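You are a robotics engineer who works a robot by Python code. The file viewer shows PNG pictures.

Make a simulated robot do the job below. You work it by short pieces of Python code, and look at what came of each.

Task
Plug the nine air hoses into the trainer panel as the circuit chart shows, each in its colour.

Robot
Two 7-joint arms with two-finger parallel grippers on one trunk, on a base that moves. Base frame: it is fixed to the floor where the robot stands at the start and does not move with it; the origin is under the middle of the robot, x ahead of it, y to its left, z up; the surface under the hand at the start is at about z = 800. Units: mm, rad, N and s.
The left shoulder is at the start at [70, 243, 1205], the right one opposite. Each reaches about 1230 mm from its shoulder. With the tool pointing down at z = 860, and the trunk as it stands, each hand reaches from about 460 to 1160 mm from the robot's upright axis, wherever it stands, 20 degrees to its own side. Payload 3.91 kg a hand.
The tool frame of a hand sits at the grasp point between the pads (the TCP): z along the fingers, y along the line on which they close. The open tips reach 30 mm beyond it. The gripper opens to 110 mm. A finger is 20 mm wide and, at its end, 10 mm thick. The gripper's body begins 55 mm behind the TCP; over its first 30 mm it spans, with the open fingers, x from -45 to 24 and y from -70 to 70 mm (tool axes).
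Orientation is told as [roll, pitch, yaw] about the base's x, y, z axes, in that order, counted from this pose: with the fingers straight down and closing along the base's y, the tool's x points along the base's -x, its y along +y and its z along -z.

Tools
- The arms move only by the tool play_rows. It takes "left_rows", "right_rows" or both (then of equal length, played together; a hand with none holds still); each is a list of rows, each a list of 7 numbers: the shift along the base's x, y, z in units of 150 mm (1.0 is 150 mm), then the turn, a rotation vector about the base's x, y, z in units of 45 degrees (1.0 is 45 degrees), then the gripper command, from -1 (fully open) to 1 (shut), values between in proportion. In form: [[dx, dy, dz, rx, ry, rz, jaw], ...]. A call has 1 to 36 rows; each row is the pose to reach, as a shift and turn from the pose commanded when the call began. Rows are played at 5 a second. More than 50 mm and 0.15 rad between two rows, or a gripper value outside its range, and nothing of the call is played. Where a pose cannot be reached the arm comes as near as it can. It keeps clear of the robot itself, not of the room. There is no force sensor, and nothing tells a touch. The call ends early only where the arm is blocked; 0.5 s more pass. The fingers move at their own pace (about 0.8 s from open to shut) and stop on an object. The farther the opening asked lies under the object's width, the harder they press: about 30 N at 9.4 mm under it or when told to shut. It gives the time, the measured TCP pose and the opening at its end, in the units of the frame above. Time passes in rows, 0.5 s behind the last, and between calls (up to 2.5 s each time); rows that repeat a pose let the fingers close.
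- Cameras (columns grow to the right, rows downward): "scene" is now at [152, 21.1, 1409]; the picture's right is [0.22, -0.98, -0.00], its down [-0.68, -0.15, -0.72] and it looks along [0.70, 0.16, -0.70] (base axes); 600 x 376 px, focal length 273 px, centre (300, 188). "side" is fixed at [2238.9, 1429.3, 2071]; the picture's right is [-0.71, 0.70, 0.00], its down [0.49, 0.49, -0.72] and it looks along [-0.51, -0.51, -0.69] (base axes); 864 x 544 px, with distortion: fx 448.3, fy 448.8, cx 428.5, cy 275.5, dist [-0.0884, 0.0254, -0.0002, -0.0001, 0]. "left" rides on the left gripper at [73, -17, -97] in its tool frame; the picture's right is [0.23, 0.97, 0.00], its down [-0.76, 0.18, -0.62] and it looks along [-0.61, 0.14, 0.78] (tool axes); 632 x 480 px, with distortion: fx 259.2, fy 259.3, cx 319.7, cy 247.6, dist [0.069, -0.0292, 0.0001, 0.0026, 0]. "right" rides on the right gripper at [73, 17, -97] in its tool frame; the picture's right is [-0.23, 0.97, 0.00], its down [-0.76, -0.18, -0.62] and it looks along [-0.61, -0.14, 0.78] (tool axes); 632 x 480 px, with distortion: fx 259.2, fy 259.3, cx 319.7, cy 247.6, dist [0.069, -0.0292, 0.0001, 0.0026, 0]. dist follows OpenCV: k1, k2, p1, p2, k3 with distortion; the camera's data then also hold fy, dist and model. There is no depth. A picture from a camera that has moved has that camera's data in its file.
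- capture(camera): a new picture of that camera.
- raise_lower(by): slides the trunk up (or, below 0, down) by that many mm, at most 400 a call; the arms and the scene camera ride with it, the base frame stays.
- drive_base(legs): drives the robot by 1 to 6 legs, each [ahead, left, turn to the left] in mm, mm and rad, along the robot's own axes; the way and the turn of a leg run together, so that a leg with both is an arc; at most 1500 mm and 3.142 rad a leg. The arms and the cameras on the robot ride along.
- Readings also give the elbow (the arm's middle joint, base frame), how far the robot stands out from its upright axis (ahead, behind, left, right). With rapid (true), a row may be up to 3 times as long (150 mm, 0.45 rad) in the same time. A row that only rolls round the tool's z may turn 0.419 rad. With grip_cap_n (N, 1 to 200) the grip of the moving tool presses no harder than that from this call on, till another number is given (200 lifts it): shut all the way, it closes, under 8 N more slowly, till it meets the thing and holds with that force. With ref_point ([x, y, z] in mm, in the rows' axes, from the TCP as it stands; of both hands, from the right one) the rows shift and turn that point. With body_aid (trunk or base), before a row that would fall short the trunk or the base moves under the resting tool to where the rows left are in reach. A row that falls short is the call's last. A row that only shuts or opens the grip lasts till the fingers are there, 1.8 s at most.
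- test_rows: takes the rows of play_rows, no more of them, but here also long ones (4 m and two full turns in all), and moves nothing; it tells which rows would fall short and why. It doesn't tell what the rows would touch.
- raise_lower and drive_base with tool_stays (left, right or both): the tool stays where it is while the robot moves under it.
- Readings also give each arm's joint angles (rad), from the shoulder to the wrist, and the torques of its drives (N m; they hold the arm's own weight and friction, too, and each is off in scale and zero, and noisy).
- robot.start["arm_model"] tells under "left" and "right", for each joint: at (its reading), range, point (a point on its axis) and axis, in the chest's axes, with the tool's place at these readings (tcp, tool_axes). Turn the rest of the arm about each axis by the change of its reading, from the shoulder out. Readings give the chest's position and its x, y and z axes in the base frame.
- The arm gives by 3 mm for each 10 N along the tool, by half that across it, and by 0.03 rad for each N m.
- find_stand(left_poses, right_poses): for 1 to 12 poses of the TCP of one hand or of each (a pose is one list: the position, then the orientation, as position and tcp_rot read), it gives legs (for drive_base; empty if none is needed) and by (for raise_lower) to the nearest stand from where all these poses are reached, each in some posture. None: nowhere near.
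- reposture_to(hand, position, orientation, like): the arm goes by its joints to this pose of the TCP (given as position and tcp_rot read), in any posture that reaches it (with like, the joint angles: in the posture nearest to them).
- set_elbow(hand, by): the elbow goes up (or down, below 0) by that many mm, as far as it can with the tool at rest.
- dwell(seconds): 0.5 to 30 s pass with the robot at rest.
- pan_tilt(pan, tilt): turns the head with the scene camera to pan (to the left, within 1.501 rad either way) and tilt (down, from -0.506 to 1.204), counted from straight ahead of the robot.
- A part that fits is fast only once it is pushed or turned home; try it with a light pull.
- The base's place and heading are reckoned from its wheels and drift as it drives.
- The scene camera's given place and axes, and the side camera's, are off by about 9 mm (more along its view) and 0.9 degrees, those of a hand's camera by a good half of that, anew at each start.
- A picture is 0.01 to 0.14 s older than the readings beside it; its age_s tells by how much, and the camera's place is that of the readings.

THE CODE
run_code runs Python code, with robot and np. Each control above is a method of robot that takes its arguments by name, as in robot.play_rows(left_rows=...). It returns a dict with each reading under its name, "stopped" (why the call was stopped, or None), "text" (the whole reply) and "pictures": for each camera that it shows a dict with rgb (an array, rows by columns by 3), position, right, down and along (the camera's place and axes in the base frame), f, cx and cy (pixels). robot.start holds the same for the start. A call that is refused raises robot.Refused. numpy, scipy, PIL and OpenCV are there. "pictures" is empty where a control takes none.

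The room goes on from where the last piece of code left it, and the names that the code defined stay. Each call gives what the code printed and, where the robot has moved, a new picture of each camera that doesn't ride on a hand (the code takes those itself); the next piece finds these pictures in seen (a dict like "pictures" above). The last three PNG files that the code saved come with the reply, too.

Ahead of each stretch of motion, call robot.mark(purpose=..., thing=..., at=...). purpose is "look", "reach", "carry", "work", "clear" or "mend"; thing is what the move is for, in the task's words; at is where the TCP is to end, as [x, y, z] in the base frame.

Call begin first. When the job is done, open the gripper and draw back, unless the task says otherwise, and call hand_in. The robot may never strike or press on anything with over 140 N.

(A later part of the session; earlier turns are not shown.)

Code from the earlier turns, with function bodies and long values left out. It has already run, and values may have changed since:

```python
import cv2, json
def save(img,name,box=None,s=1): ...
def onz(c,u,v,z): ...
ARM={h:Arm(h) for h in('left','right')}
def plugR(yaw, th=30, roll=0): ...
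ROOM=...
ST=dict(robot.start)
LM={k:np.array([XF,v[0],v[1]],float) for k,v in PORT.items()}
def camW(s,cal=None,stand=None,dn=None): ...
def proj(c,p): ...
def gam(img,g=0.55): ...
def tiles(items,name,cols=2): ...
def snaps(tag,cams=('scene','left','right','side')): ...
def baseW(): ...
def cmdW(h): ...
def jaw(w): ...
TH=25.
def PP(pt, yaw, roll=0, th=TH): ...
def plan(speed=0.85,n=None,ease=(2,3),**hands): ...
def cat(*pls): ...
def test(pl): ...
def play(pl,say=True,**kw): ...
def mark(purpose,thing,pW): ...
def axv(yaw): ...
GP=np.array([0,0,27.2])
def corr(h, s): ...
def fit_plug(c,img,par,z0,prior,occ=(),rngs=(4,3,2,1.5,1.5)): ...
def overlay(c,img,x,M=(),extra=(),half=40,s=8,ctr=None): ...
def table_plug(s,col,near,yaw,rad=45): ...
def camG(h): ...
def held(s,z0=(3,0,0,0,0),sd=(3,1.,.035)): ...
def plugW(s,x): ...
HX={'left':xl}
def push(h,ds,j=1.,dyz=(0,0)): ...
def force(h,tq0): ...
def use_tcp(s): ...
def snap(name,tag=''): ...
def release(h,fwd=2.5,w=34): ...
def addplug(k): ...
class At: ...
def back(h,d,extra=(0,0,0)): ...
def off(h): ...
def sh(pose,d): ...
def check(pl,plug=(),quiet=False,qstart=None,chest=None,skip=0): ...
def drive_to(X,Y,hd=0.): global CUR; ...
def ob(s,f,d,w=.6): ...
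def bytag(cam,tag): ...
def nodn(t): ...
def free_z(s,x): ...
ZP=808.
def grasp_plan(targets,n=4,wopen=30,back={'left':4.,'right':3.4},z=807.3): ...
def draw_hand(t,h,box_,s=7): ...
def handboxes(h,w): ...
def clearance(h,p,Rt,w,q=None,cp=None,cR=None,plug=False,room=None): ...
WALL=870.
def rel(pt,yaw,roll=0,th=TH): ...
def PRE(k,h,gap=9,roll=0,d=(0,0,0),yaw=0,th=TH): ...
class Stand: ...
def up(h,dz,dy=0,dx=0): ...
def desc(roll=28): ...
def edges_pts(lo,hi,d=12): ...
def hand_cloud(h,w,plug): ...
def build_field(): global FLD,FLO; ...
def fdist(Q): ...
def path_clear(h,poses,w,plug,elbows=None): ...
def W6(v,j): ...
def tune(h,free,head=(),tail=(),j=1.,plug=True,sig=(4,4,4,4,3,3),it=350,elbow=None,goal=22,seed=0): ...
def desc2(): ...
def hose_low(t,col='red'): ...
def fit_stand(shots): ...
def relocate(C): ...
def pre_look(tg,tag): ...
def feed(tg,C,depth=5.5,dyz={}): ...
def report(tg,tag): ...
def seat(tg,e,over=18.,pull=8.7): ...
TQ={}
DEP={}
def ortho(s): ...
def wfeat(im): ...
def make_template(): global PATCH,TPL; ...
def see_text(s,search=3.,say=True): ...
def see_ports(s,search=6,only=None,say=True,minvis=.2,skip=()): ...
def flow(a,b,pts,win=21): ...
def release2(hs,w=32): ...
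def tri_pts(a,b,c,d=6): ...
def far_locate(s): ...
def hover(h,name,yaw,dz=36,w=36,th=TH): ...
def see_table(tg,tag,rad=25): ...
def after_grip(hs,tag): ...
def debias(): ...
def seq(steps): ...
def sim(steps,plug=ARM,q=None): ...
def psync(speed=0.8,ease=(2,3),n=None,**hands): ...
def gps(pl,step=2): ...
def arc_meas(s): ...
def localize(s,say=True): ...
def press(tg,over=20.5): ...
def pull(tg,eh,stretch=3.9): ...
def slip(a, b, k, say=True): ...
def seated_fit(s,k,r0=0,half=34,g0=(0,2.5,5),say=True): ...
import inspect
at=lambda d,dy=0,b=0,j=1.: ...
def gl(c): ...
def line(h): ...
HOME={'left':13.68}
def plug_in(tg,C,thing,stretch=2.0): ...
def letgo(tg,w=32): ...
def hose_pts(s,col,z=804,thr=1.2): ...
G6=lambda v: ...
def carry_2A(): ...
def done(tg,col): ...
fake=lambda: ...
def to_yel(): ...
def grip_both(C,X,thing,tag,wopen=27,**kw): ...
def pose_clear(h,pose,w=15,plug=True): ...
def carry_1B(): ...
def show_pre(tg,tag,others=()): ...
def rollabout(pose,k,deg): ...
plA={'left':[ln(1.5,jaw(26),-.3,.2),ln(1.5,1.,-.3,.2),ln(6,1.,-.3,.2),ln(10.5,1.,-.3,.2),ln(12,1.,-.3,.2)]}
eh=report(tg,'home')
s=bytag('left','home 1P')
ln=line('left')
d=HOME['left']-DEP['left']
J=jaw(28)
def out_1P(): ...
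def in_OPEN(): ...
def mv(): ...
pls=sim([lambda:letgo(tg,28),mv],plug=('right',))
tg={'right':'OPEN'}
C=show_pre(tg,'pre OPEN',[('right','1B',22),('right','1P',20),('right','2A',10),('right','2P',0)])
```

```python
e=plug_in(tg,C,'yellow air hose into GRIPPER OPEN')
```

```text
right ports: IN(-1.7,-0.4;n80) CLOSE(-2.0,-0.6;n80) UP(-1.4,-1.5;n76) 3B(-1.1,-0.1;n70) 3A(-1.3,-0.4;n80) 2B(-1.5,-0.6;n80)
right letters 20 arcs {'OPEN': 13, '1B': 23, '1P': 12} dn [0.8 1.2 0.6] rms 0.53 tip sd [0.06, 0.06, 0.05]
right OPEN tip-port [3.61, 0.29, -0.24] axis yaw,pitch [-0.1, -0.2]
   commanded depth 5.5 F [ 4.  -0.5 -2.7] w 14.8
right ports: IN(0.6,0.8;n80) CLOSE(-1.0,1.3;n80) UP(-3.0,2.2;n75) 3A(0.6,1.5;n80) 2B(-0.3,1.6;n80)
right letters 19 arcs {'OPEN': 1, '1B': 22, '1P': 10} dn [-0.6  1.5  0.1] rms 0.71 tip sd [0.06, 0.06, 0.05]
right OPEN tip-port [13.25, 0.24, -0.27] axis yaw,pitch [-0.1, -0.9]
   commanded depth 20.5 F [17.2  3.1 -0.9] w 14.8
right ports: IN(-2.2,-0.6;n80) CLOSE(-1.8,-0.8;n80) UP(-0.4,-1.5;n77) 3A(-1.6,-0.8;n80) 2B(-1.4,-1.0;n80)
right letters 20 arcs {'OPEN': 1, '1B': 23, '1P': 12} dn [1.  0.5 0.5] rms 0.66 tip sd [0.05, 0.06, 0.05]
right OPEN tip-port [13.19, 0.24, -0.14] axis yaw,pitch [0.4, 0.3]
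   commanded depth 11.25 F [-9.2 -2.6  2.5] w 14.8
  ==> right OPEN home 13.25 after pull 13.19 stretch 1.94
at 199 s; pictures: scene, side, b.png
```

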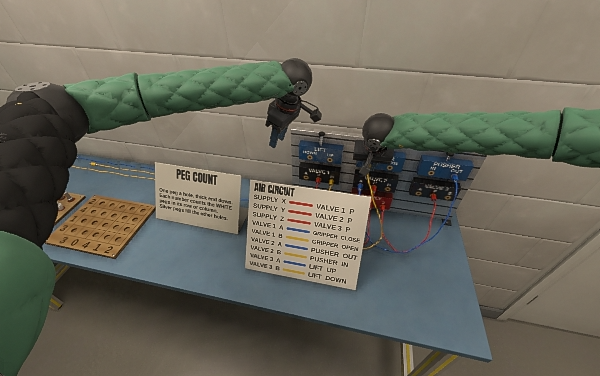

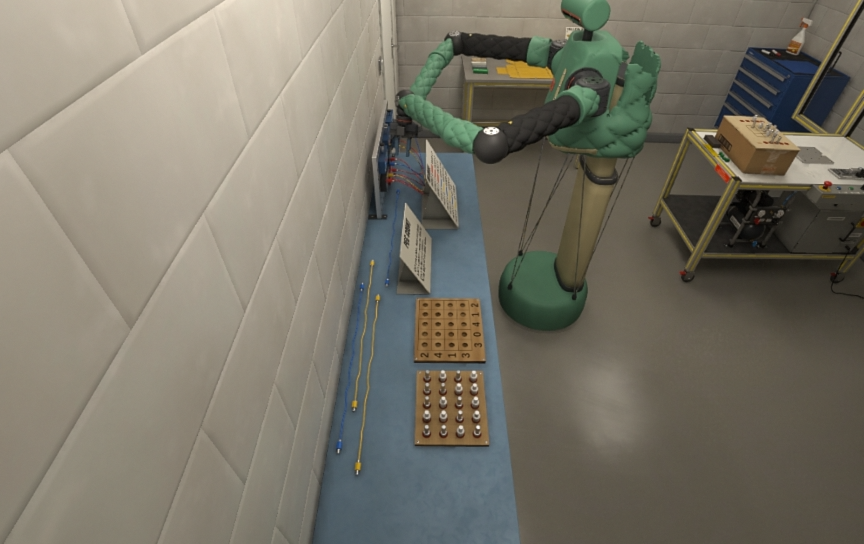

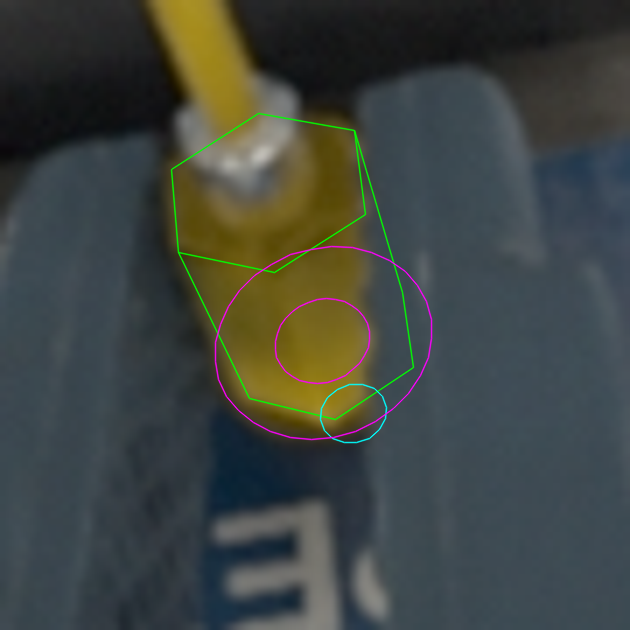

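```python
done(tg,'yel')
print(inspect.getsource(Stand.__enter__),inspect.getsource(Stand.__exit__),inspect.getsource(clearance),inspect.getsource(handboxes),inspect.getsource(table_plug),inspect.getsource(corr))
print({k:(v.min(0).round().tolist(),v.max(0).round().tolist()) for k,v in ROOM.items()},WALL)
sl=snap('left','wait2');c_=camW(sl);im=cv2.resize(sl['rgb'],None,fx=2.5,fy=2.5,interpolation=cv2.INTER_CUBIC)
for k in ROOM:
    if 'peg' in k:
        Q=ROOM[k];d=Q-c_['position'];Q=Q[d@c_['along']>.4*np.linalg.norm(d,axis=1)]
        for u,v in proj(c_,Q)[::3]: cv2.circle(im,(int(u*2.5+.75),int(v*2.5+.75)),1,(255,0,0),-1)
for k in('blu2L','yelAR','yelBR','bluFR'):
    u,v=proj(c_,LM[k])[0];cv2.circle(im,(int(u*2.5+.75),int(v*2.5+.75)),3,(255,0,255),-1)
save(im,'a.png',(400,0,1400,900))
```

```text
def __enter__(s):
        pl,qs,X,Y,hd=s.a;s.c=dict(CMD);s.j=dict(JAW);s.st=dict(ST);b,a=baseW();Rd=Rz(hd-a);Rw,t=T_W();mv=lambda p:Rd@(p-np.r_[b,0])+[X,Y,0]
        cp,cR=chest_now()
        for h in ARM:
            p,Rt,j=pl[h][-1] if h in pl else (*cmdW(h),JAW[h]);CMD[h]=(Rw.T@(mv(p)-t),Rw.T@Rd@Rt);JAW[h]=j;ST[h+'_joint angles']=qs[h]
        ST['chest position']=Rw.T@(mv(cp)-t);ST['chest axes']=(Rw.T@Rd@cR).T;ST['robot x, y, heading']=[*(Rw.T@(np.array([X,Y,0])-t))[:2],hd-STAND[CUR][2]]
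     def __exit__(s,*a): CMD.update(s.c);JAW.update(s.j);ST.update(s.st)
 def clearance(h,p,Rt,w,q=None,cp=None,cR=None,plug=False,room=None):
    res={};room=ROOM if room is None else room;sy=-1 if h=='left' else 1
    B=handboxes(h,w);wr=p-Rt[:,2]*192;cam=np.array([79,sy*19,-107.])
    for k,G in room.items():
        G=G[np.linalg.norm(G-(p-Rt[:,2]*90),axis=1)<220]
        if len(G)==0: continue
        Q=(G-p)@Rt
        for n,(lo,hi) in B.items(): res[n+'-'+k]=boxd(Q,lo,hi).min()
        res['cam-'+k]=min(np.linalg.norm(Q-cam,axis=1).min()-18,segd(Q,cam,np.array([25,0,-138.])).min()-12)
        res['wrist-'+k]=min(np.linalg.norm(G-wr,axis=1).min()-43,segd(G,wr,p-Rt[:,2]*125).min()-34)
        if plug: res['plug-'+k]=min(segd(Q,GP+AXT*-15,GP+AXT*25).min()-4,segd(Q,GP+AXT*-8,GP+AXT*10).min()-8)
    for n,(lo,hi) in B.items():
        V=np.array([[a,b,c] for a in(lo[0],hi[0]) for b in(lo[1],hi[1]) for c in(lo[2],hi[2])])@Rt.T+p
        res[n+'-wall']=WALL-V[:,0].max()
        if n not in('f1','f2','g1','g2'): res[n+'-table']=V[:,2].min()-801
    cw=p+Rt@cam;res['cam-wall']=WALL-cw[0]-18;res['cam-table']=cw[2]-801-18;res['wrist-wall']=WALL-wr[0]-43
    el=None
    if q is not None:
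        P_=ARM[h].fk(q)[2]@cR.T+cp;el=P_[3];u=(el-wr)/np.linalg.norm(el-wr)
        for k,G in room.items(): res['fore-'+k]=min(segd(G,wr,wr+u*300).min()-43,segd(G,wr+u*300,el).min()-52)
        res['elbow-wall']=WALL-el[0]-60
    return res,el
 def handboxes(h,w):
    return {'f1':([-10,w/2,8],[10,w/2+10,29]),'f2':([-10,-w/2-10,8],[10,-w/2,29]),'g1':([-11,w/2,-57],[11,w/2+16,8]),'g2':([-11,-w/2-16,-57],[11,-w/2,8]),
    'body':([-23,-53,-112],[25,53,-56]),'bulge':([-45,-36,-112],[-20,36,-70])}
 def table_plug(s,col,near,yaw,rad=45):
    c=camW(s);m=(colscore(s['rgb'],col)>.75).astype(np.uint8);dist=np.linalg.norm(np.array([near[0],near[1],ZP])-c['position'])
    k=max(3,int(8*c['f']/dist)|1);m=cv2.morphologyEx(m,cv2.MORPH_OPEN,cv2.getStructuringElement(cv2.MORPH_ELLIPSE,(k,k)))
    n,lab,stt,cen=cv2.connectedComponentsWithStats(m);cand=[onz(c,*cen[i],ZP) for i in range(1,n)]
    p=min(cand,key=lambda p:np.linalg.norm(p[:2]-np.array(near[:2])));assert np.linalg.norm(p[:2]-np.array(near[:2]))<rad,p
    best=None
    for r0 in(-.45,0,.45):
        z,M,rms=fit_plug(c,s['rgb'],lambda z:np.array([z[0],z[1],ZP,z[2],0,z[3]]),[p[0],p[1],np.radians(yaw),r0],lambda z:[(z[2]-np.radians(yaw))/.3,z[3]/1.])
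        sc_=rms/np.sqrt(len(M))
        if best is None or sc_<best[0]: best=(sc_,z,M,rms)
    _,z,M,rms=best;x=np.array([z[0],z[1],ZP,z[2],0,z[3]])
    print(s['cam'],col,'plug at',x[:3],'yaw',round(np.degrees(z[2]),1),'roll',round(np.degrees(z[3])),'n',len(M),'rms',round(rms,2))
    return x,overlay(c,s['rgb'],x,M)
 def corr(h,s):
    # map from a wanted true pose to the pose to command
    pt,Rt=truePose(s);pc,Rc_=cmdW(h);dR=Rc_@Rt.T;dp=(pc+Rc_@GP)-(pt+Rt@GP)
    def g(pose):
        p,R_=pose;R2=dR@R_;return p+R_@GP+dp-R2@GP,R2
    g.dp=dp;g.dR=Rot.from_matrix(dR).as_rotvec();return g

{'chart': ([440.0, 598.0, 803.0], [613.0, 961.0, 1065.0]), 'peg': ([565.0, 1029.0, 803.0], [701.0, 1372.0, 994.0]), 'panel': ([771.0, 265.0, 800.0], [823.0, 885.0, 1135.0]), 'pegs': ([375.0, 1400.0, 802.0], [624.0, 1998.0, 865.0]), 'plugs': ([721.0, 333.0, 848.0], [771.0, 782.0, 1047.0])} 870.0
at 199 s; pictures: a.png
```

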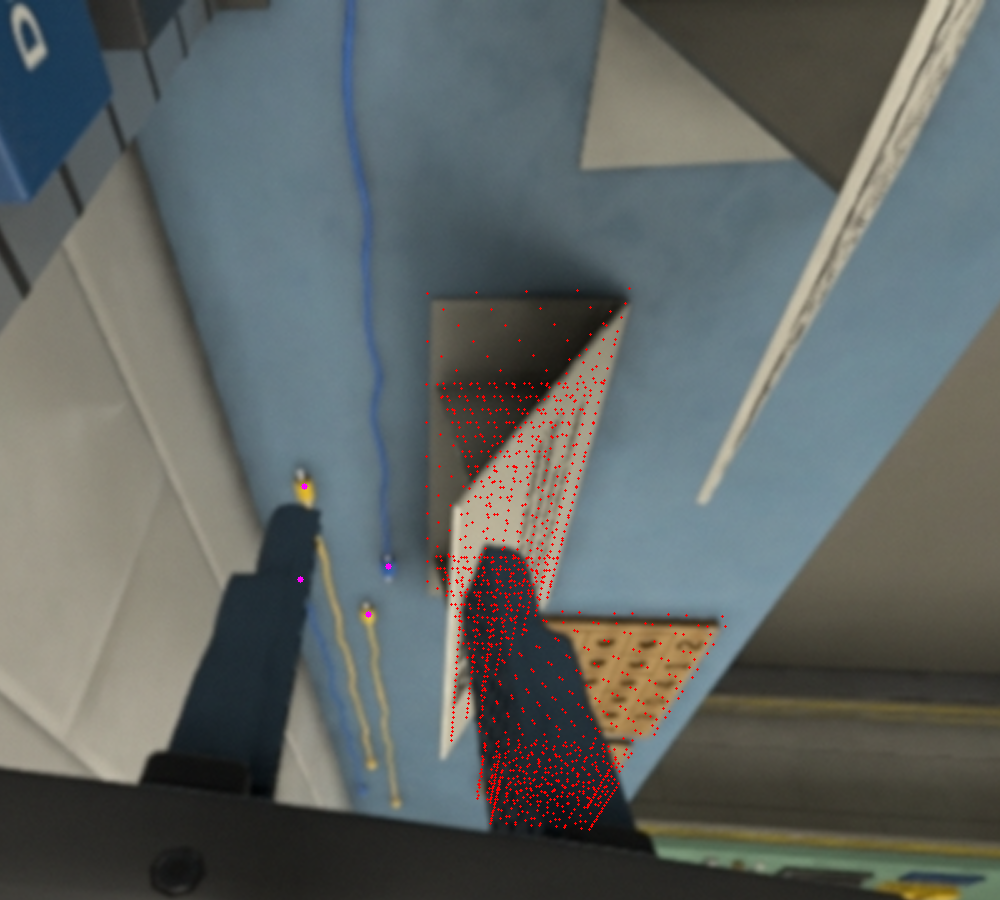

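```python
Cc=snaps('wait3')
see_ports(Cc['scene'],4,say=True)
tiles([(Cc['scene']['rgb'],(140,150,260,245),7),(Cc['side']['rgb'],(380,190,450,300),6)],'a.png')
px=lambda u,v:((u+400-.75)/2.5,(v-.75)/2.5)
for n,(u,v) in{'near top':(453,508),'far top':(441,760)}.items(): print(n,onz(c_,*px(u,v),993))
for n,(u,v) in{'base near back':(431,300),'base far back':(431,594),'foot':(630,298),'wall1':(135,150),'wall2':(255,500)}.items(): print(n,onz(c_,*px(u,v),802))
for Q in([678,1029,993],[678,1372,993]): print(proj(camW(Cc['scene']),Q),proj(camW(Cc['side']),Q))
```

```text
scene ports: IN(0.4,0.1) CLOSE(0.3,0.1) UP(0.2,0.1) DOWN(0.2,0.0) 3B(0.5,0.2) 3A(0.3,0.2) 2B(0.3,0.1) 1A(0.2,0.1)
near top [ 675.9 1037.9  993. ]
far top [ 680.  1384.6  993. ]
base near back [ 695.4 1034.4  802. ]
base far back [ 696.7 1371.9  802. ]
foot [ 562.7 1035.7  802. ]
wall1 [868.7 945.  802. ]
wall2 [ 864.9 1228.4  802. ]
[[242.1 175.5]] [[404.4 202.5]]
[[154.7 162.7]] [[400.  256.5]]
at 199 s; pictures: a.png
```

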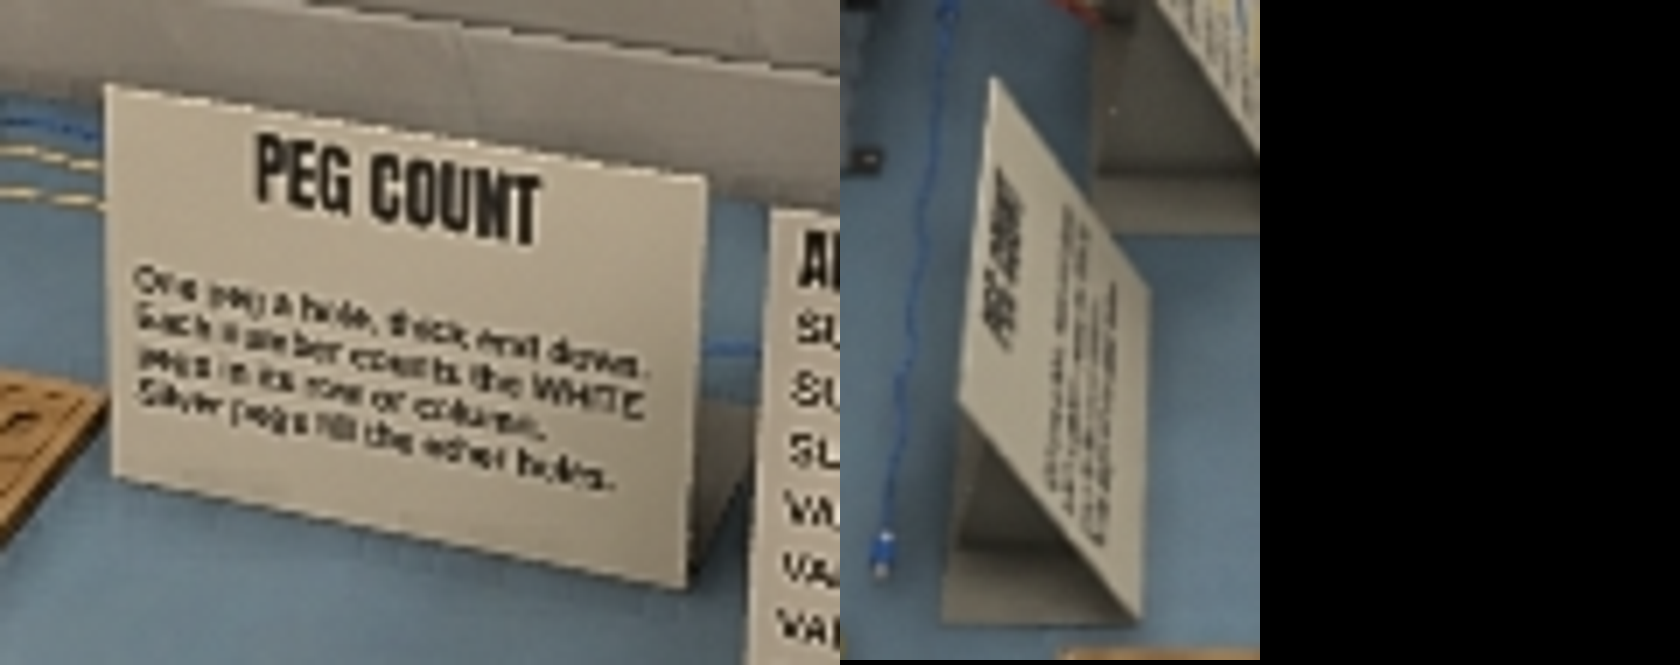

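```python
J=jaw(30)
def away():
    return psync(right=[(*back('right',32),J),W6([715,603,1110,-8,0,24],J),W6([660,540,1150,-45,0,20],J),W6([600,470,1150,-75,0,20],jaw(36))],
                 left=[(*cmdW('left'),jaw(36)),W6([680,903,1145,76,0,18],jaw(36)),W6([640,910,1145,82,0,18],jaw(36)),W6([610,915,1145,86,0,18],jaw(36))],ease=(1,2))
pls=sim([lambda:letgo(tg,30),away],plug=())
plz=cat(*pls);qs=check(plz,quiet=True)
for X_,Y_ in[(-30,1300),(-30,1450),(20,1450),(-30,1550)]:
    for rl in(0,8):
        with Stand(plz,qs,X_,Y_):
            print('--- stand',X_,Y_,'roll',rl)
            g=LM['blu2L']
            pl=plan(left=[W6([745,g[1]+60,1040,90,rl+4,24],jaw(34)),W6([741+rl*.6,g[1]-4,843,90,rl,25],jaw(34)),W6([741,g[1]-4,808,90,rl,25],jaw(26))]);check(pl)
```

```text
step 0
right 3 rows, step 6 0 ikerr 0.0 jmargin 0.69 (3, 1) q [1.56, 0.48, -1.87, 1.64, -2.05, 1.12, -1.81] elbow [ 445.  189. 1387.] | plugs*:f2=0@0 panel*:f2=1@0 panel:bulge=18@0 chart:cam=52@1
arm-arm 97 @ 0 plug sep max 314 end 314
 step 1
left 15 rows, step 7 0.018 ikerr 0.0 jmargin 0.19 (6, 14) q [1.46, 0.83, -1.53, 1.9, 1.31, -1.82, 2.54] elbow [ 331. 1267. 1361.] | 
right 15 rows, step 35 0.107 ikerr 0.0 jmargin 0.31 (6, 14) q [1.67, 0.7, -1.79, 1.94, -1.75, 1.69, -0.59] elbow [ 387.   88. 1438.] | plugs*:f2=7@0 panel*:f2=10@0 panel:bulge=36@0
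arm-arm 84 @ 2 plug sep max 445 end 445
--- stand -30 1300 roll 0
left 14 rows, step 40 0.035 ikerr 0.0 jmargin 0.12 (6, 4) q [1.17, 0.26, -1.75, 1.35, 1.07, -1.63, 2.78] elbow [ 535. 1639. 1186.] | peg:fore=7@13 peg*:f1=17@13
arm-arm 14 @ 6 plug sep max 432 end 400
--- stand -30 1300 roll 8
left 14 rows, step 40 0.058 ikerr 0.0 jmargin 0.08 (6, 4) q [1.17, 0.24, -1.73, 1.26, 1.18, -1.67, 2.68] elbow [ 537. 1625. 1186.] | peg*:f1=17@13 peg:fore=20@13 wall:wrist=40@6
arm-arm 39 @ 6 plug sep max 432 end 400
--- stand -30 1450 roll 0
left 18 rows, step 39 0.02 ikerr 0.0 jmargin 0.09 (6, 6) q [1.17, -0.01, -1.76, 1.1, 1.12, -1.64, 2.8] elbow [ 541. 1644. 1181.] | peg:fore=7@17 peg*:f1=17@17
arm-arm -46 @ 9 plug sep max 432 end 349
--- stand -30 1450 roll 8
left 18 rows, step 39 0.034 ikerr 0.0 jmargin 0.05 (6, 7) q [1.16, -0.04, -1.75, 1.0, 1.23, -1.68, 2.68] elbow [ 539. 1628. 1181.] | peg*:f1=17@17 peg:fore=19@17 wall:wrist=40@9
arm-arm -34 @ 10 plug sep max 432 end 349
--- stand 20 1450 roll 0
left 18 rows, step 39 0.02 ikerr 0.0 jmargin 0.07 (7, 12) q [1.16, 0.03, -1.77, 1.24, 1.12, -1.67, 2.9] elbow [ 590. 1666. 1176.] | peg:body=9@14 peg*:f1=17@17 wall:body=53@0
arm-arm -69 @ 9 plug sep max 432 end 346
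--- stand 20 1450 roll 8
left 18 rows, step 39 0.034 ikerr 0.0 jmargin 0.05 (6, 7) q [1.15, 0.01, -1.76, 1.16, 1.23, -1.7, 2.79] elbow [ 589. 1655. 1175.] | peg*:f1=17@17 peg:fore=26@17 wall:wrist=40@9
arm-arm -63 @ 9 plug sep max 432 end 346
--- stand -30 1550 roll 0
left 20 rows, step 40 0.017 ikerr 0.0 jmargin 0.08 (6, 8) q [1.15, -0.22, -1.78, 0.84, 1.15, -1.63, 2.75] elbow [ 518. 1632. 1183.] | peg:fore=5@19 peg*:f1=17@19
arm-arm -81 @ 11 plug sep max 432 end 347
--- stand -30 1550 roll 8
left 20 rows, step 40 0.028 ikerr 0.0 jmargin 0.05 (6, 8) q [1.15, -0.26, -1.76, 0.71, 1.25, -1.66, 2.62] elbow [ 511. 1609. 1184.] | peg:fore=16@19 peg*:f1=17@19 wall:wrist=40@11
arm-arm -64 @ 12 plug sep max 432 end 347
at 199 s; pictures: none, as the robot has not moved
```

```python
def away():
    return psync(right=[(*back('right',32),J),W6([715,600,1110,-10,0,24],J),W6([660,480,1150,-45,0,20],J),W6([590,250,1150,-78,0,20],jaw(36))],
                 left=[(*cmdW('left'),jaw(36)),W6([680,890,1145,76,0,17],jaw(36)),W6([650,850,1145,82,0,14],jaw(36)),W6([615,780,1140,88,0,10],jaw(36))],ease=(1,2))
pls=sim([lambda:letgo(tg,30),away],plug=())
plz=cat(*pls);qs=check(plz,quiet=True);g=LM['blu2L'];RL=6
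def to_b2(): return plan(left=[W6([745,1440,1080,90,0,10],jaw(34)),W6([749,1345,920,90,RL,22],jaw(34)),W6([741+4,g[1]-4,845,90,RL,25],jaw(34))])
def dn_b2(): return plan(left=[W6([741,g[1]-4,809,90,RL,25],jaw(26))])
def drag(): return psync(left=[W6([744,1345,835,90,RL,25],1.),W6([742,1500,850,90,3,25],1.),W6([734,1800,850,90,0,25],1.),W6([730,2075,848,90,0,25],1.)],
                        right=[(*cmdW('right'),jaw(36)),W6([712,1130,1145,-82,0,20],jaw(36)),W6([725,1370,1090,-88,0,22],jaw(36)),W6([732,1432,865,-90,0,25],jaw(36))],speed=.7)
def dn_r(): return plan(right=[W6([732,1428,807,-90,0,25],jaw(26))])
def lift(): return psync(left=[(*up('left',10,-8),1.),G6([735,1990,1000,88,0,22]),G6([740,1880,1190,82,0,16])],right=[(*up('right',50,4),1.),G6([735,1400,1020,-88,0,22]),G6([740,1290,1190,-82,0,16])])
with Stand(plz,qs,0,1480):
    print(cmdW('left')[0],cmdW('right')[0])
    p2=sim([to_b2,dn_b2,drag,dn_r,lift],plug=());plz2=cat(*p2);qs2=check(plz2,quiet=True)
    with Stand(plz2,qs2,-60,500):
        print(cmdW('left')[0],cmdW('right')[0])
        def to_3A(): return psync(left=[G6([700,860,1150,65,0,20]),G6([714,790,1085,38,0,24]),G6([724,748,1046,8,0,25]),(*PRE('UP','left',8),1.)],
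                              right=[G6([700,380,1130,-55,0,20]),G6([716,420,1030,-25,-3,25]),G6([724,424,962,-5,-5,25]),(*PRE('3A','right',8,-5),1.)])
        p3=sim([to_3A,lambda:{'left':[(*PRE('UP','left',-12),jaw(30))],'right':[(*PRE('3A','right',-12,-5),jaw(30))]}])
```

```text
step 0
right 3 rows, step 6 0 ikerr 0.0 jmargin 0.69 (3, 1) q [1.56, 0.48, -1.87, 1.64, -2.05, 1.12, -1.81] elbow [ 445.  189. 1387.] | plugs*:f2=0@0 panel*:f2=1@0 panel:bulge=18@0 chart:cam=52@1
arm-arm 97 @ 0 plug sep max 314 end 314
 step 1
left 17 rows, step 11 0.022 ikerr 0.0 jmargin 0.23 (6, 10) q [1.43, 0.65, -1.47, 1.85, 1.39, -1.77, 2.71] elbow [ 390. 1190. 1339.] | 
right 17 rows, step 35 0.107 ikerr 0.0 jmargin 0.37 (6, 16) q [1.71, 1.06, -1.84, 1.98, -1.83, 1.64, -0.85] elbow [ 247.  -47. 1434.] | plugs*:f2=7@0 panel*:f2=10@0 panel:bulge=36@0
arm-arm 76 @ 3 plug sep max 530 end 530
[ 746.9 1592.4 1166.8] [ 711.  1076.8 1175.6]
 step 0
left 14 rows, step 39 0.059 ikerr 0.0 jmargin 0.11 (7, 5) q [1.19, -0.04, -1.74, 1.11, 1.23, -1.72, 2.79] elbow [ 575. 1657. 1196.] | peg:body=25@10 peg*:f1=31@13 wall:body=54@9
arm-arm 69 @ 8 plug sep max 517 end 392
 step 1
left 4 rows, step 14 0.0 ikerr 0.0 jmargin 0.22 (7, 0) q [1.16, -0.06, -1.76, 1.06, 1.21, -1.68, 2.77] elbow [ 566. 1647. 1178.] | peg*:f1=17@3 peg:fore=20@3 wall:body=58@0
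arm-arm 128 @ 0 plug sep max 420 end 420
 step 2
left 27 rows, step 32 0.013 ikerr 0.0 jmargin 0.18 (7, 5) q [1.29, 1.08, -1.87, 1.57, 1.03, -1.28, 2.29] elbow [ 353. 2177. 1311.] | peg*:f1=24@0 peg:body=25@4 wall:body=59@1
right 27 rows, step 32 0.013 ikerr 0.0 jmargin 0.29 (6, 15) q [1.36, 0.31, -1.93, 1.55, -1.9, 1.57, -0.23] elbow [ 583. 1097. 1276.] | peg*:f2=39@20
arm-arm 147 @ 0 plug sep max 643 end 643
 step 3
right 4 rows, step 22 0.0 ikerr 0.0 jmargin 0.45 (6, 0) q [1.3, 0.29, -1.96, 1.47, -1.94, 1.51, -0.25] elbow [ 577. 1109. 1244.] | peg:fore=42@3 peg*:f2=47@3
arm-arm 331 @ 0 plug sep max 648 end 648
 step 4
left 15 rows, step 36 0.027 ikerr 0.0 jmargin 0.29 (6, 14) q [1.64, 1.07, -1.66, 1.91, 1.38, -1.71, 2.27] elbow [ 375. 2171. 1418.] | 
right 15 rows, step 36 0.027 ikerr 0.0 jmargin 0.31 (6, 14) q [1.7, 0.71, -1.73, 1.9, -1.65, 1.7, -0.54] elbow [ 504.  907. 1451.] | peg*:f2=46@6 peg:fore=51@0
arm-arm 283 @ 8 plug sep max 644 end 589
[ 679.   892.6 1216.1] [ 679.   317.4 1216.1]
 step 0
left 18 rows, step 21 0.109 ikerr 0.0 jmargin 0.3 (6, 0) q [1.52, 0.91, -1.83, 1.94, 1.0, -1.12, 1.22] elbow [ 380. 1141. 1374.] | panel*:plug=6@17 panel:bulge=40@17 chart:cam=46@17
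right 18 rows, step 23 0.109 ikerr 0.0 jmargin 0.31 (6, 0) q [1.53, 0.51, -2.03, 1.79, -2.22, 1.14, -1.62] elbow [ 500.   16. 1364.] | panel*:plug=7@17 plugs*:f2=24@17 plugs:body=34@17 panel:bulge=36@17
arm-arm 149 @ 9 plug sep max 581 end 330
 step 1
left 1 rows, step 20 0.0 ikerr 0.0 jmargin 0.62 (4, 0) q [1.52, 0.89, -1.83, 1.9, 1.02, -1.1, 1.19] elbow [ 388. 1133. 1375.] | panel*:plug=-1@0 panel:bulge=22@0 chart:cam=53@0
right 1 rows, step 20 0.0 ikerr 0.0 jmargin 0.54 (3, 0) q [1.53, 0.49, -2.02, 1.75, -2.2, 1.12, -1.65] elbow [ 503.   22. 1364.] | panel*:plug=0@0 plugs*:f2=15@0 panel:bulge=16@0 plugs:body=31@0
arm-arm 191 @ 0 plug sep max 330 end 330
at 199 s; pictures: none, as the robot has not moved
```

```python
mark('clear','yellow air hose in GRIPPER OPEN',pls[1]['right'][-1][0]);play(plz,say=False)
mark('reach','second blue air hose',[747,1592,1167]);drive_to(0,1480)
C=snaps('stand b2')
save(C['scene']['rgb'],'a.png',None,2)
try: far_locate(C['scene'])
except Exception as ex: print('far_locate failed',ex)
print(baseW())
```

```text
leg [137.48, 829.209, -0.018]
base (array([  -6.8, 1485.1]), np.float64(0.011691366186953989)) stopped None
match 0.978
stand: base [  -1.8 1478.8] 0.32 moved [ 5.  -6.2 -6.2] max res 0.2 [[0.0, -0.0, 0.0]]
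match 0.978
stand: base [  -1.8 1478.8] 0.31 moved [ 0.   0.  -0.1] max res 0.0 [[0.0, 0.0, 0.0]]
(array([  -1.8, 1478.8]), np.float64(0.005459864033328765))
at 210 s; pictures: scene, side, a.png
```

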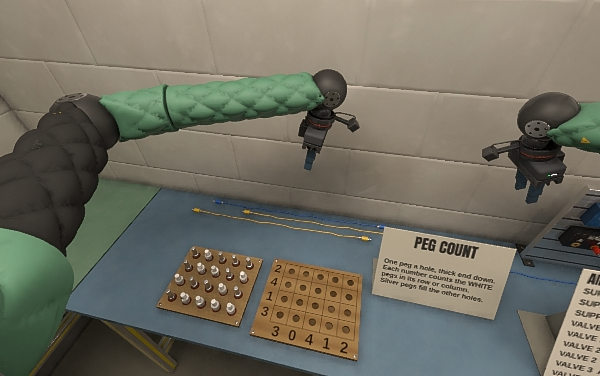

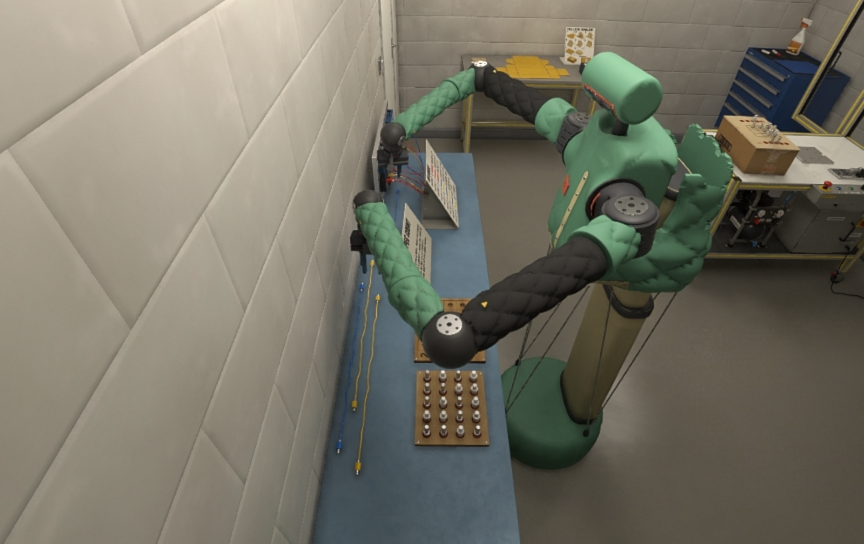

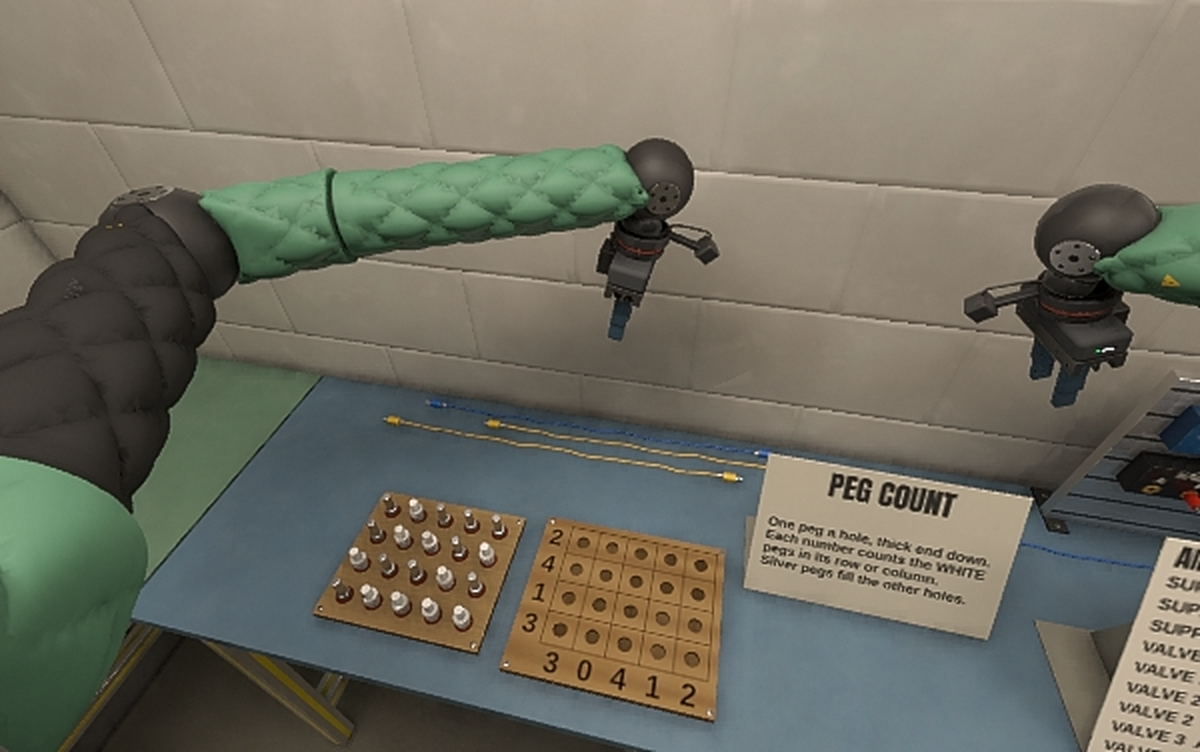

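```python
pls=sim([to_b2,dn_b2],plug=())
if check.min>10:
    mark('reach','second blue air hose',pls[0]['left'][-1][0]);play(pls[0])
    C,X=see_table({'left':('blu',LM['blu2L'],90)},'hover blu2')
```

```text
step 0
left 14 rows, step 39 0.06 ikerr 0.0 jmargin 0.13 (7, 5) q [1.19, -0.05, -1.74, 1.09, 1.23, -1.72, 2.77] elbow [ 567. 1653. 1197.] | peg:body=25@10 peg*:f1=31@13 wall:body=54@9
arm-arm 64 @ 8 plug sep max 520 end 387
 step 1
left 4 rows, step 14 0.0 ikerr 0.0 jmargin 0.24 (7, 0) q [1.15, -0.07, -1.76, 1.04, 1.21, -1.68, 2.75] elbow [ 558. 1643. 1179.] | peg*:f1=17@3 peg:fore=19@3 wall:body=58@0
arm-arm 123 @ 0 plug sep max 416 end 416
left grip pt [ 744.1 1314.   844.8] read-cmd [-0.8  2.  -0.2] [0. 2. 0.] w 34.6 q [1.194, -0.033, -1.731, 1.14, 1.225, -1.728, 2.793] elbow [ 568. 1668. 1201.]
left blu plug at [ 742.5 1316.5  808. ] yaw 94.3 roll 31 n 38 rms 0.68
at 213 s; pictures: scene, side, a.png, b.png
```

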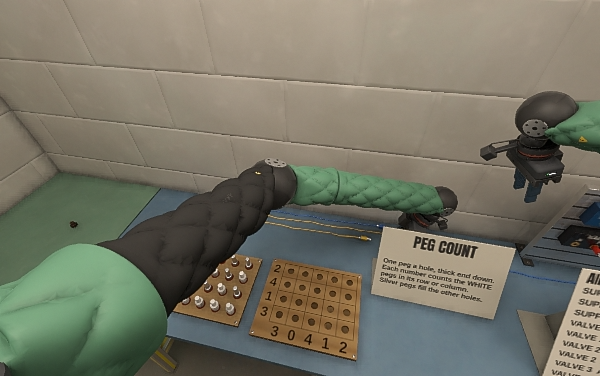

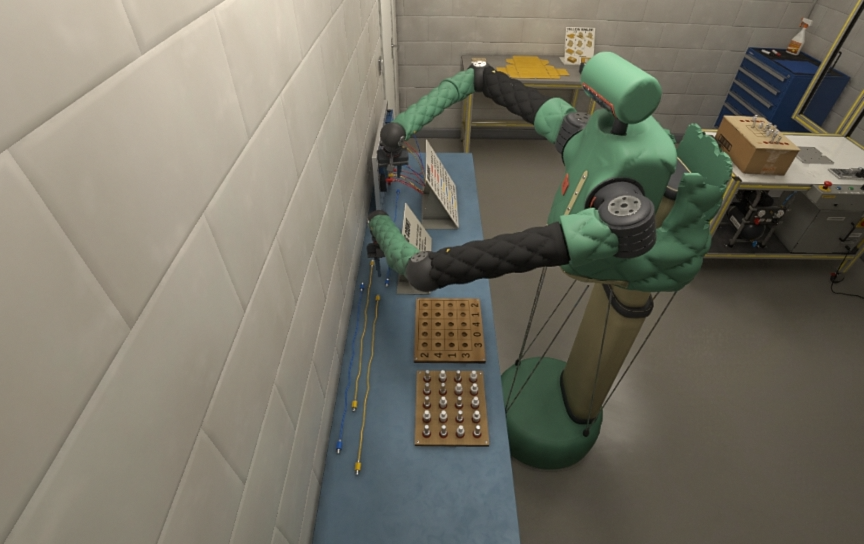

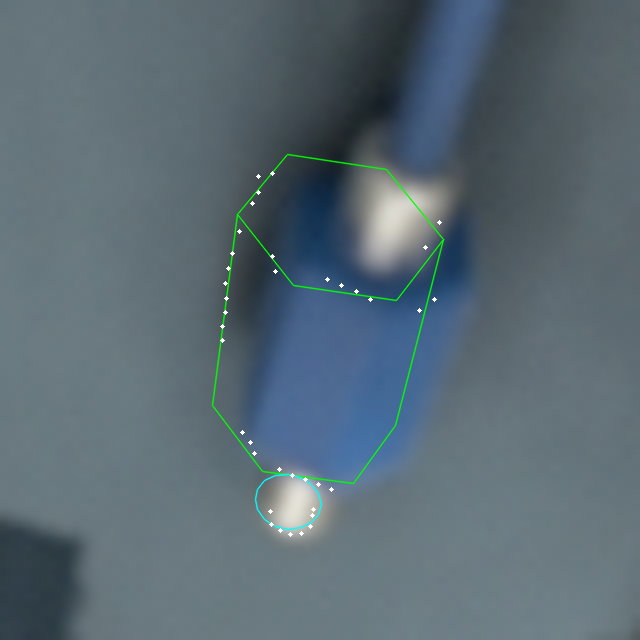

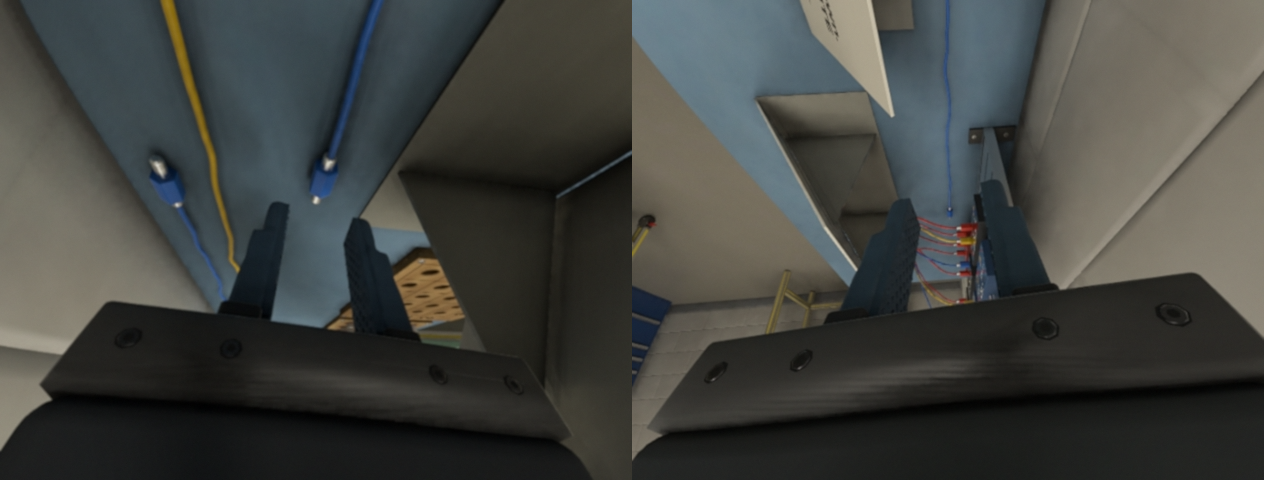

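```python
def refit(s,xy,yaw,r0=0,rs=.1):
    c_=camW(s);par=lambda z:np.array([z[0],z[1],ZP,z[2],0,z[3]])
    z,M,rms=fit_plug(c_,s['rgb'],par,[xy[0],xy[1],np.radians(yaw),r0],lambda z:[(z[2]-np.radians(yaw))/.1,(z[3]-r0)/rs]);x=par(z)
    print(s['cam'],'plug at',x[:3],'yaw',round(np.degrees(z[2]),1),'roll',round(np.degrees(z[3])),'n',len(M),'rms',round(rms,2));return x,overlay(c_,s['rgb'],x,M)
s=C['left'];c_=camW(s);print(onz(c_,324,183,ZP),onz(c_,167,186,ZP))
x,o1=refit(s,(740,1316.5),90);xf,o2=refit(s,onz(c_,167,186,ZP),-90)
for u,v in[(40,50),(100,143),(150,220),(200,297)]: print(onz(c_,u,v,801))
save(np.hstack([o1,o2]),'a.png');save(gam(s['rgb']),'b.png',(0,0,320,320),3)
```

```text
[ 737.9 1321.1  808. ] [ 838.5 1345.1  808. ]
left plug at [ 739.6 1317.2  808. ] yaw 91.5 roll -1 n 50 rms 0.48
left plug at [ 837.4 1342.9  808. ] yaw -92.6 roll 5 n 39 rms 0.6
[ 867.7 1273.5  801. ]
[ 867.7 1322.3  801. ]
[ 869.5 1404.9  801. ]
[ 873.9 1646.9  801. ]
at 213 s; pictures: a.png, b.png
```

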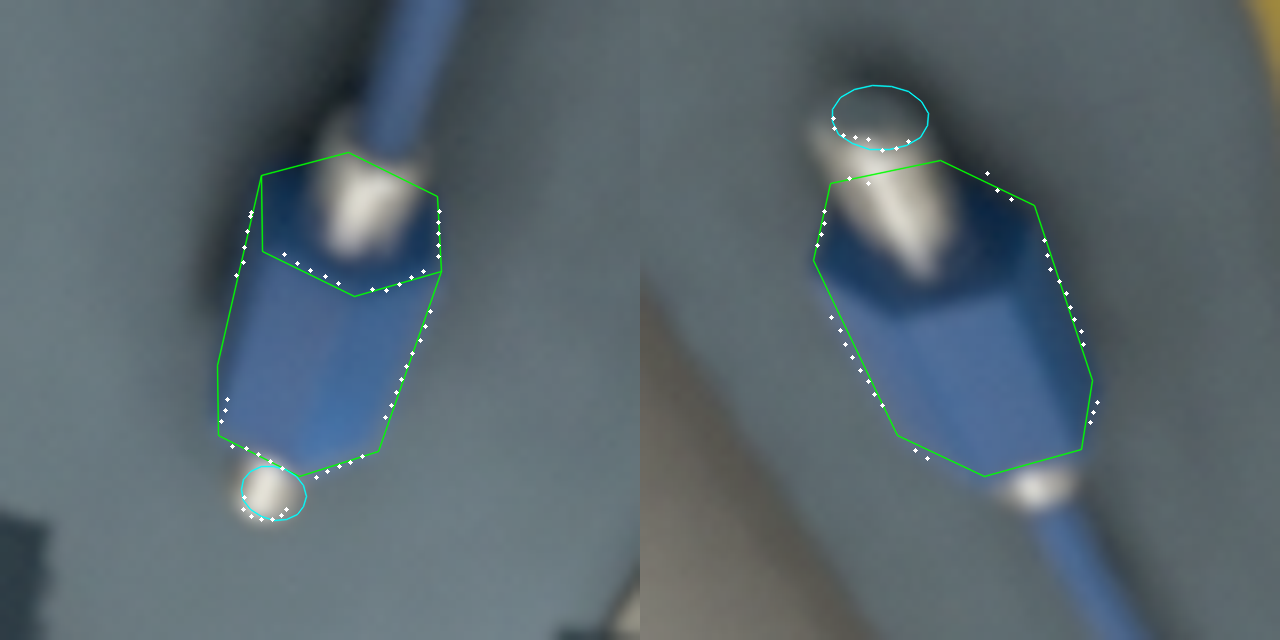

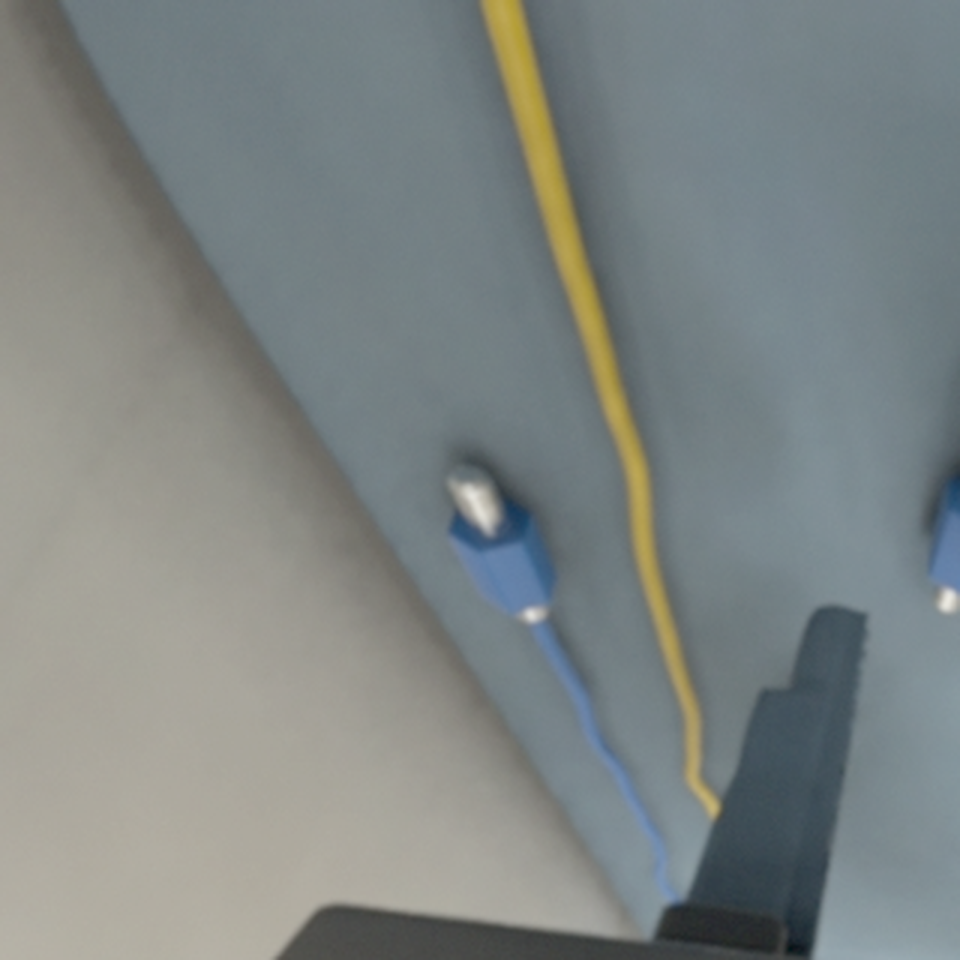

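```python
def grasp2(targets,n=4,wopen=26,back={'left':4.3,'right':4.},roll={},dz={},th={}):
    tps={}
    for h,(x,s) in targets.items():
        yaw=np.degrees(x[3]);r=roll.get(h,0);d=dz.get(h,abs(r)*.2);R_=plugR(yaw,0,r)
        tps[h]=corr(h,s)(PP(np.array([x[0],x[1],807.3])-R_[:,2]*d-axv(yaw)*back[h],yaw,r,th.get(h,TH)))
    return cat(plan(n=n,ease=(1,2),**{h:[(*t,jaw(wopen))] for h,t in tps.items()}),{h:[(*t,jaw(wopen)),(*t,1.)] for h,t in tps.items()})
def grip2(pl,thing,tag):
    hs=list(pl);mark('reach',thing,pl[hs[0]][-1][0]);play(pl,say=False);print({h:ST[h+'_gripper_width'] for h in hs})
    keep_=dict(HX);after_grip(hs,tag);debias()
    for h in ARM:
        if h not in hs: HX[h]=keep_[h]
    print(HX)
x[3]=np.radians(90.7);x[0]=739.4
pl=grasp2({'left':(x,s)},roll={'left':6});check(pl);gps(pl,1)
if check.min>12: grip2(pl,'second blue air hose','grip blu2L')
```

```text
left 6 rows, step 15 0.005 ikerr 0.0 jmargin 0.23 (7, 0) q [1.15, -0.07, -1.75, 1.05, 1.2, -1.68, 2.77] elbow [ 558. 1642. 1179.] | peg*:f1=16@4 peg:fore=19@4 wall:body=58@0
arm-arm 123 @ 0 plug sep max 415 end 415
0 [[744, 1312, 838]]
1 [[742, 1311, 823]]
2 [[741, 1311, 814]]
3 [[740, 1311, 809]]
4 [[740, 1311, 809]]
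5 [[740, 1311, 809]]
{'left': 14.2}
left held: centre [4.35, 0.51, 0.53] yaw,pitch [ 0.2 -0. ] tip [27.35, 0.61, 0.53] n 31 rms 0.6
{'left': array([ 3.7,  0.4,  0.4,  0. , -0. ,  0. ]), 'right': array([ 4.9, -0.1,  1.1,  0. ,  0. ,  0. ])}
at 215 s; pictures: scene, side, held.png
```

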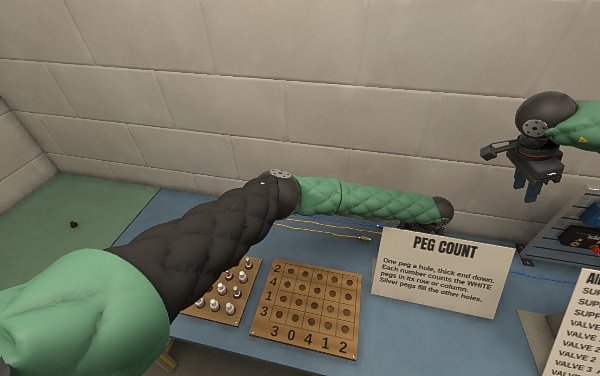

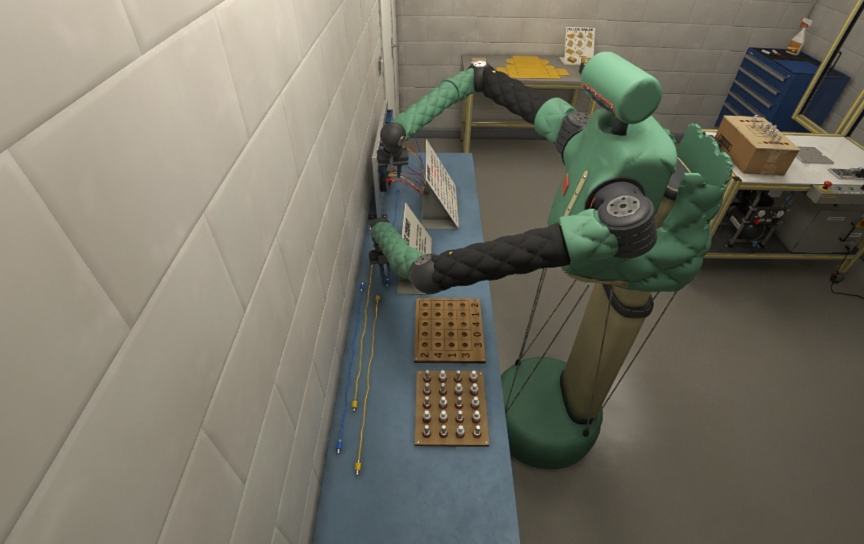

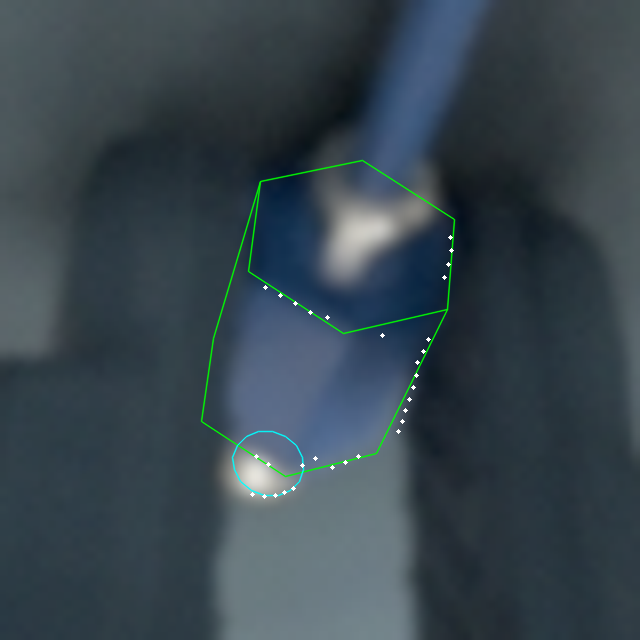

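```python
def drag(): return psync(left=[G6([743,1345,835,90,RL,25]),G6([740,1500,848,90,3,25]),G6([730,1800,848,90,0,25]),G6([726,2080,846,90,0,25])],
                        right=[(*cmdW('right'),jaw(36)),W6([712,1130,1145,-82,0,20],jaw(36)),W6([725,1370,1090,-88,0,22],jaw(36)),W6([731,1432,858,-90,0,25],jaw(36))],speed=.7)
pls=sim([drag],plug=('left',));test(pls[0])
mark('carry','second blue air hose, draw it out from under the panel',pls[0]['left'][-1][0]);play(pls[0])
C=snaps('dragged');save(np.hstack([C['left']['rgb'],C['right']['rgb']]),'b.png')
```

```text
step 0
left 28 rows, step 31 0.013 ikerr 0.0 jmargin 0.2 (7, 6) q [1.26, 1.07, -1.85, 1.54, 1.03, -1.27, 2.26] elbow [ 343. 2169. 1309.] | peg:body=24@4 peg*:f1=25@0
right 28 rows, step 31 0.015 ikerr 0.0 jmargin 0.28 (6, 15) q [1.34, 0.31, -1.93, 1.53, -1.91, 1.57, -0.23] elbow [ 581. 1096. 1267.] | peg*:f2=39@21
arm-arm 141 @ 0 plug sep max 648 end 648
every row is in reach
left grip pt [ 723.8 2081.4  845.4] read-cmd [-2.1  1.4 -0.6] [-0. -0.  2.] w 14.2 q [1.278, 1.084, -1.854, 1.585, 1.014, -1.293, 2.293] elbow [ 333. 2182. 1314.]
right grip pt [ 729.8 1435.2  858.4] read-cmd [-1.2  3.1  0.4] [1. 1. 3.] w 35.8 q [1.346, 0.335, -1.929, 1.571, -1.911, 1.567, -0.218] elbow [ 574. 1088. 1275.]
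at 221 s; pictures: scene, side, b.png
```

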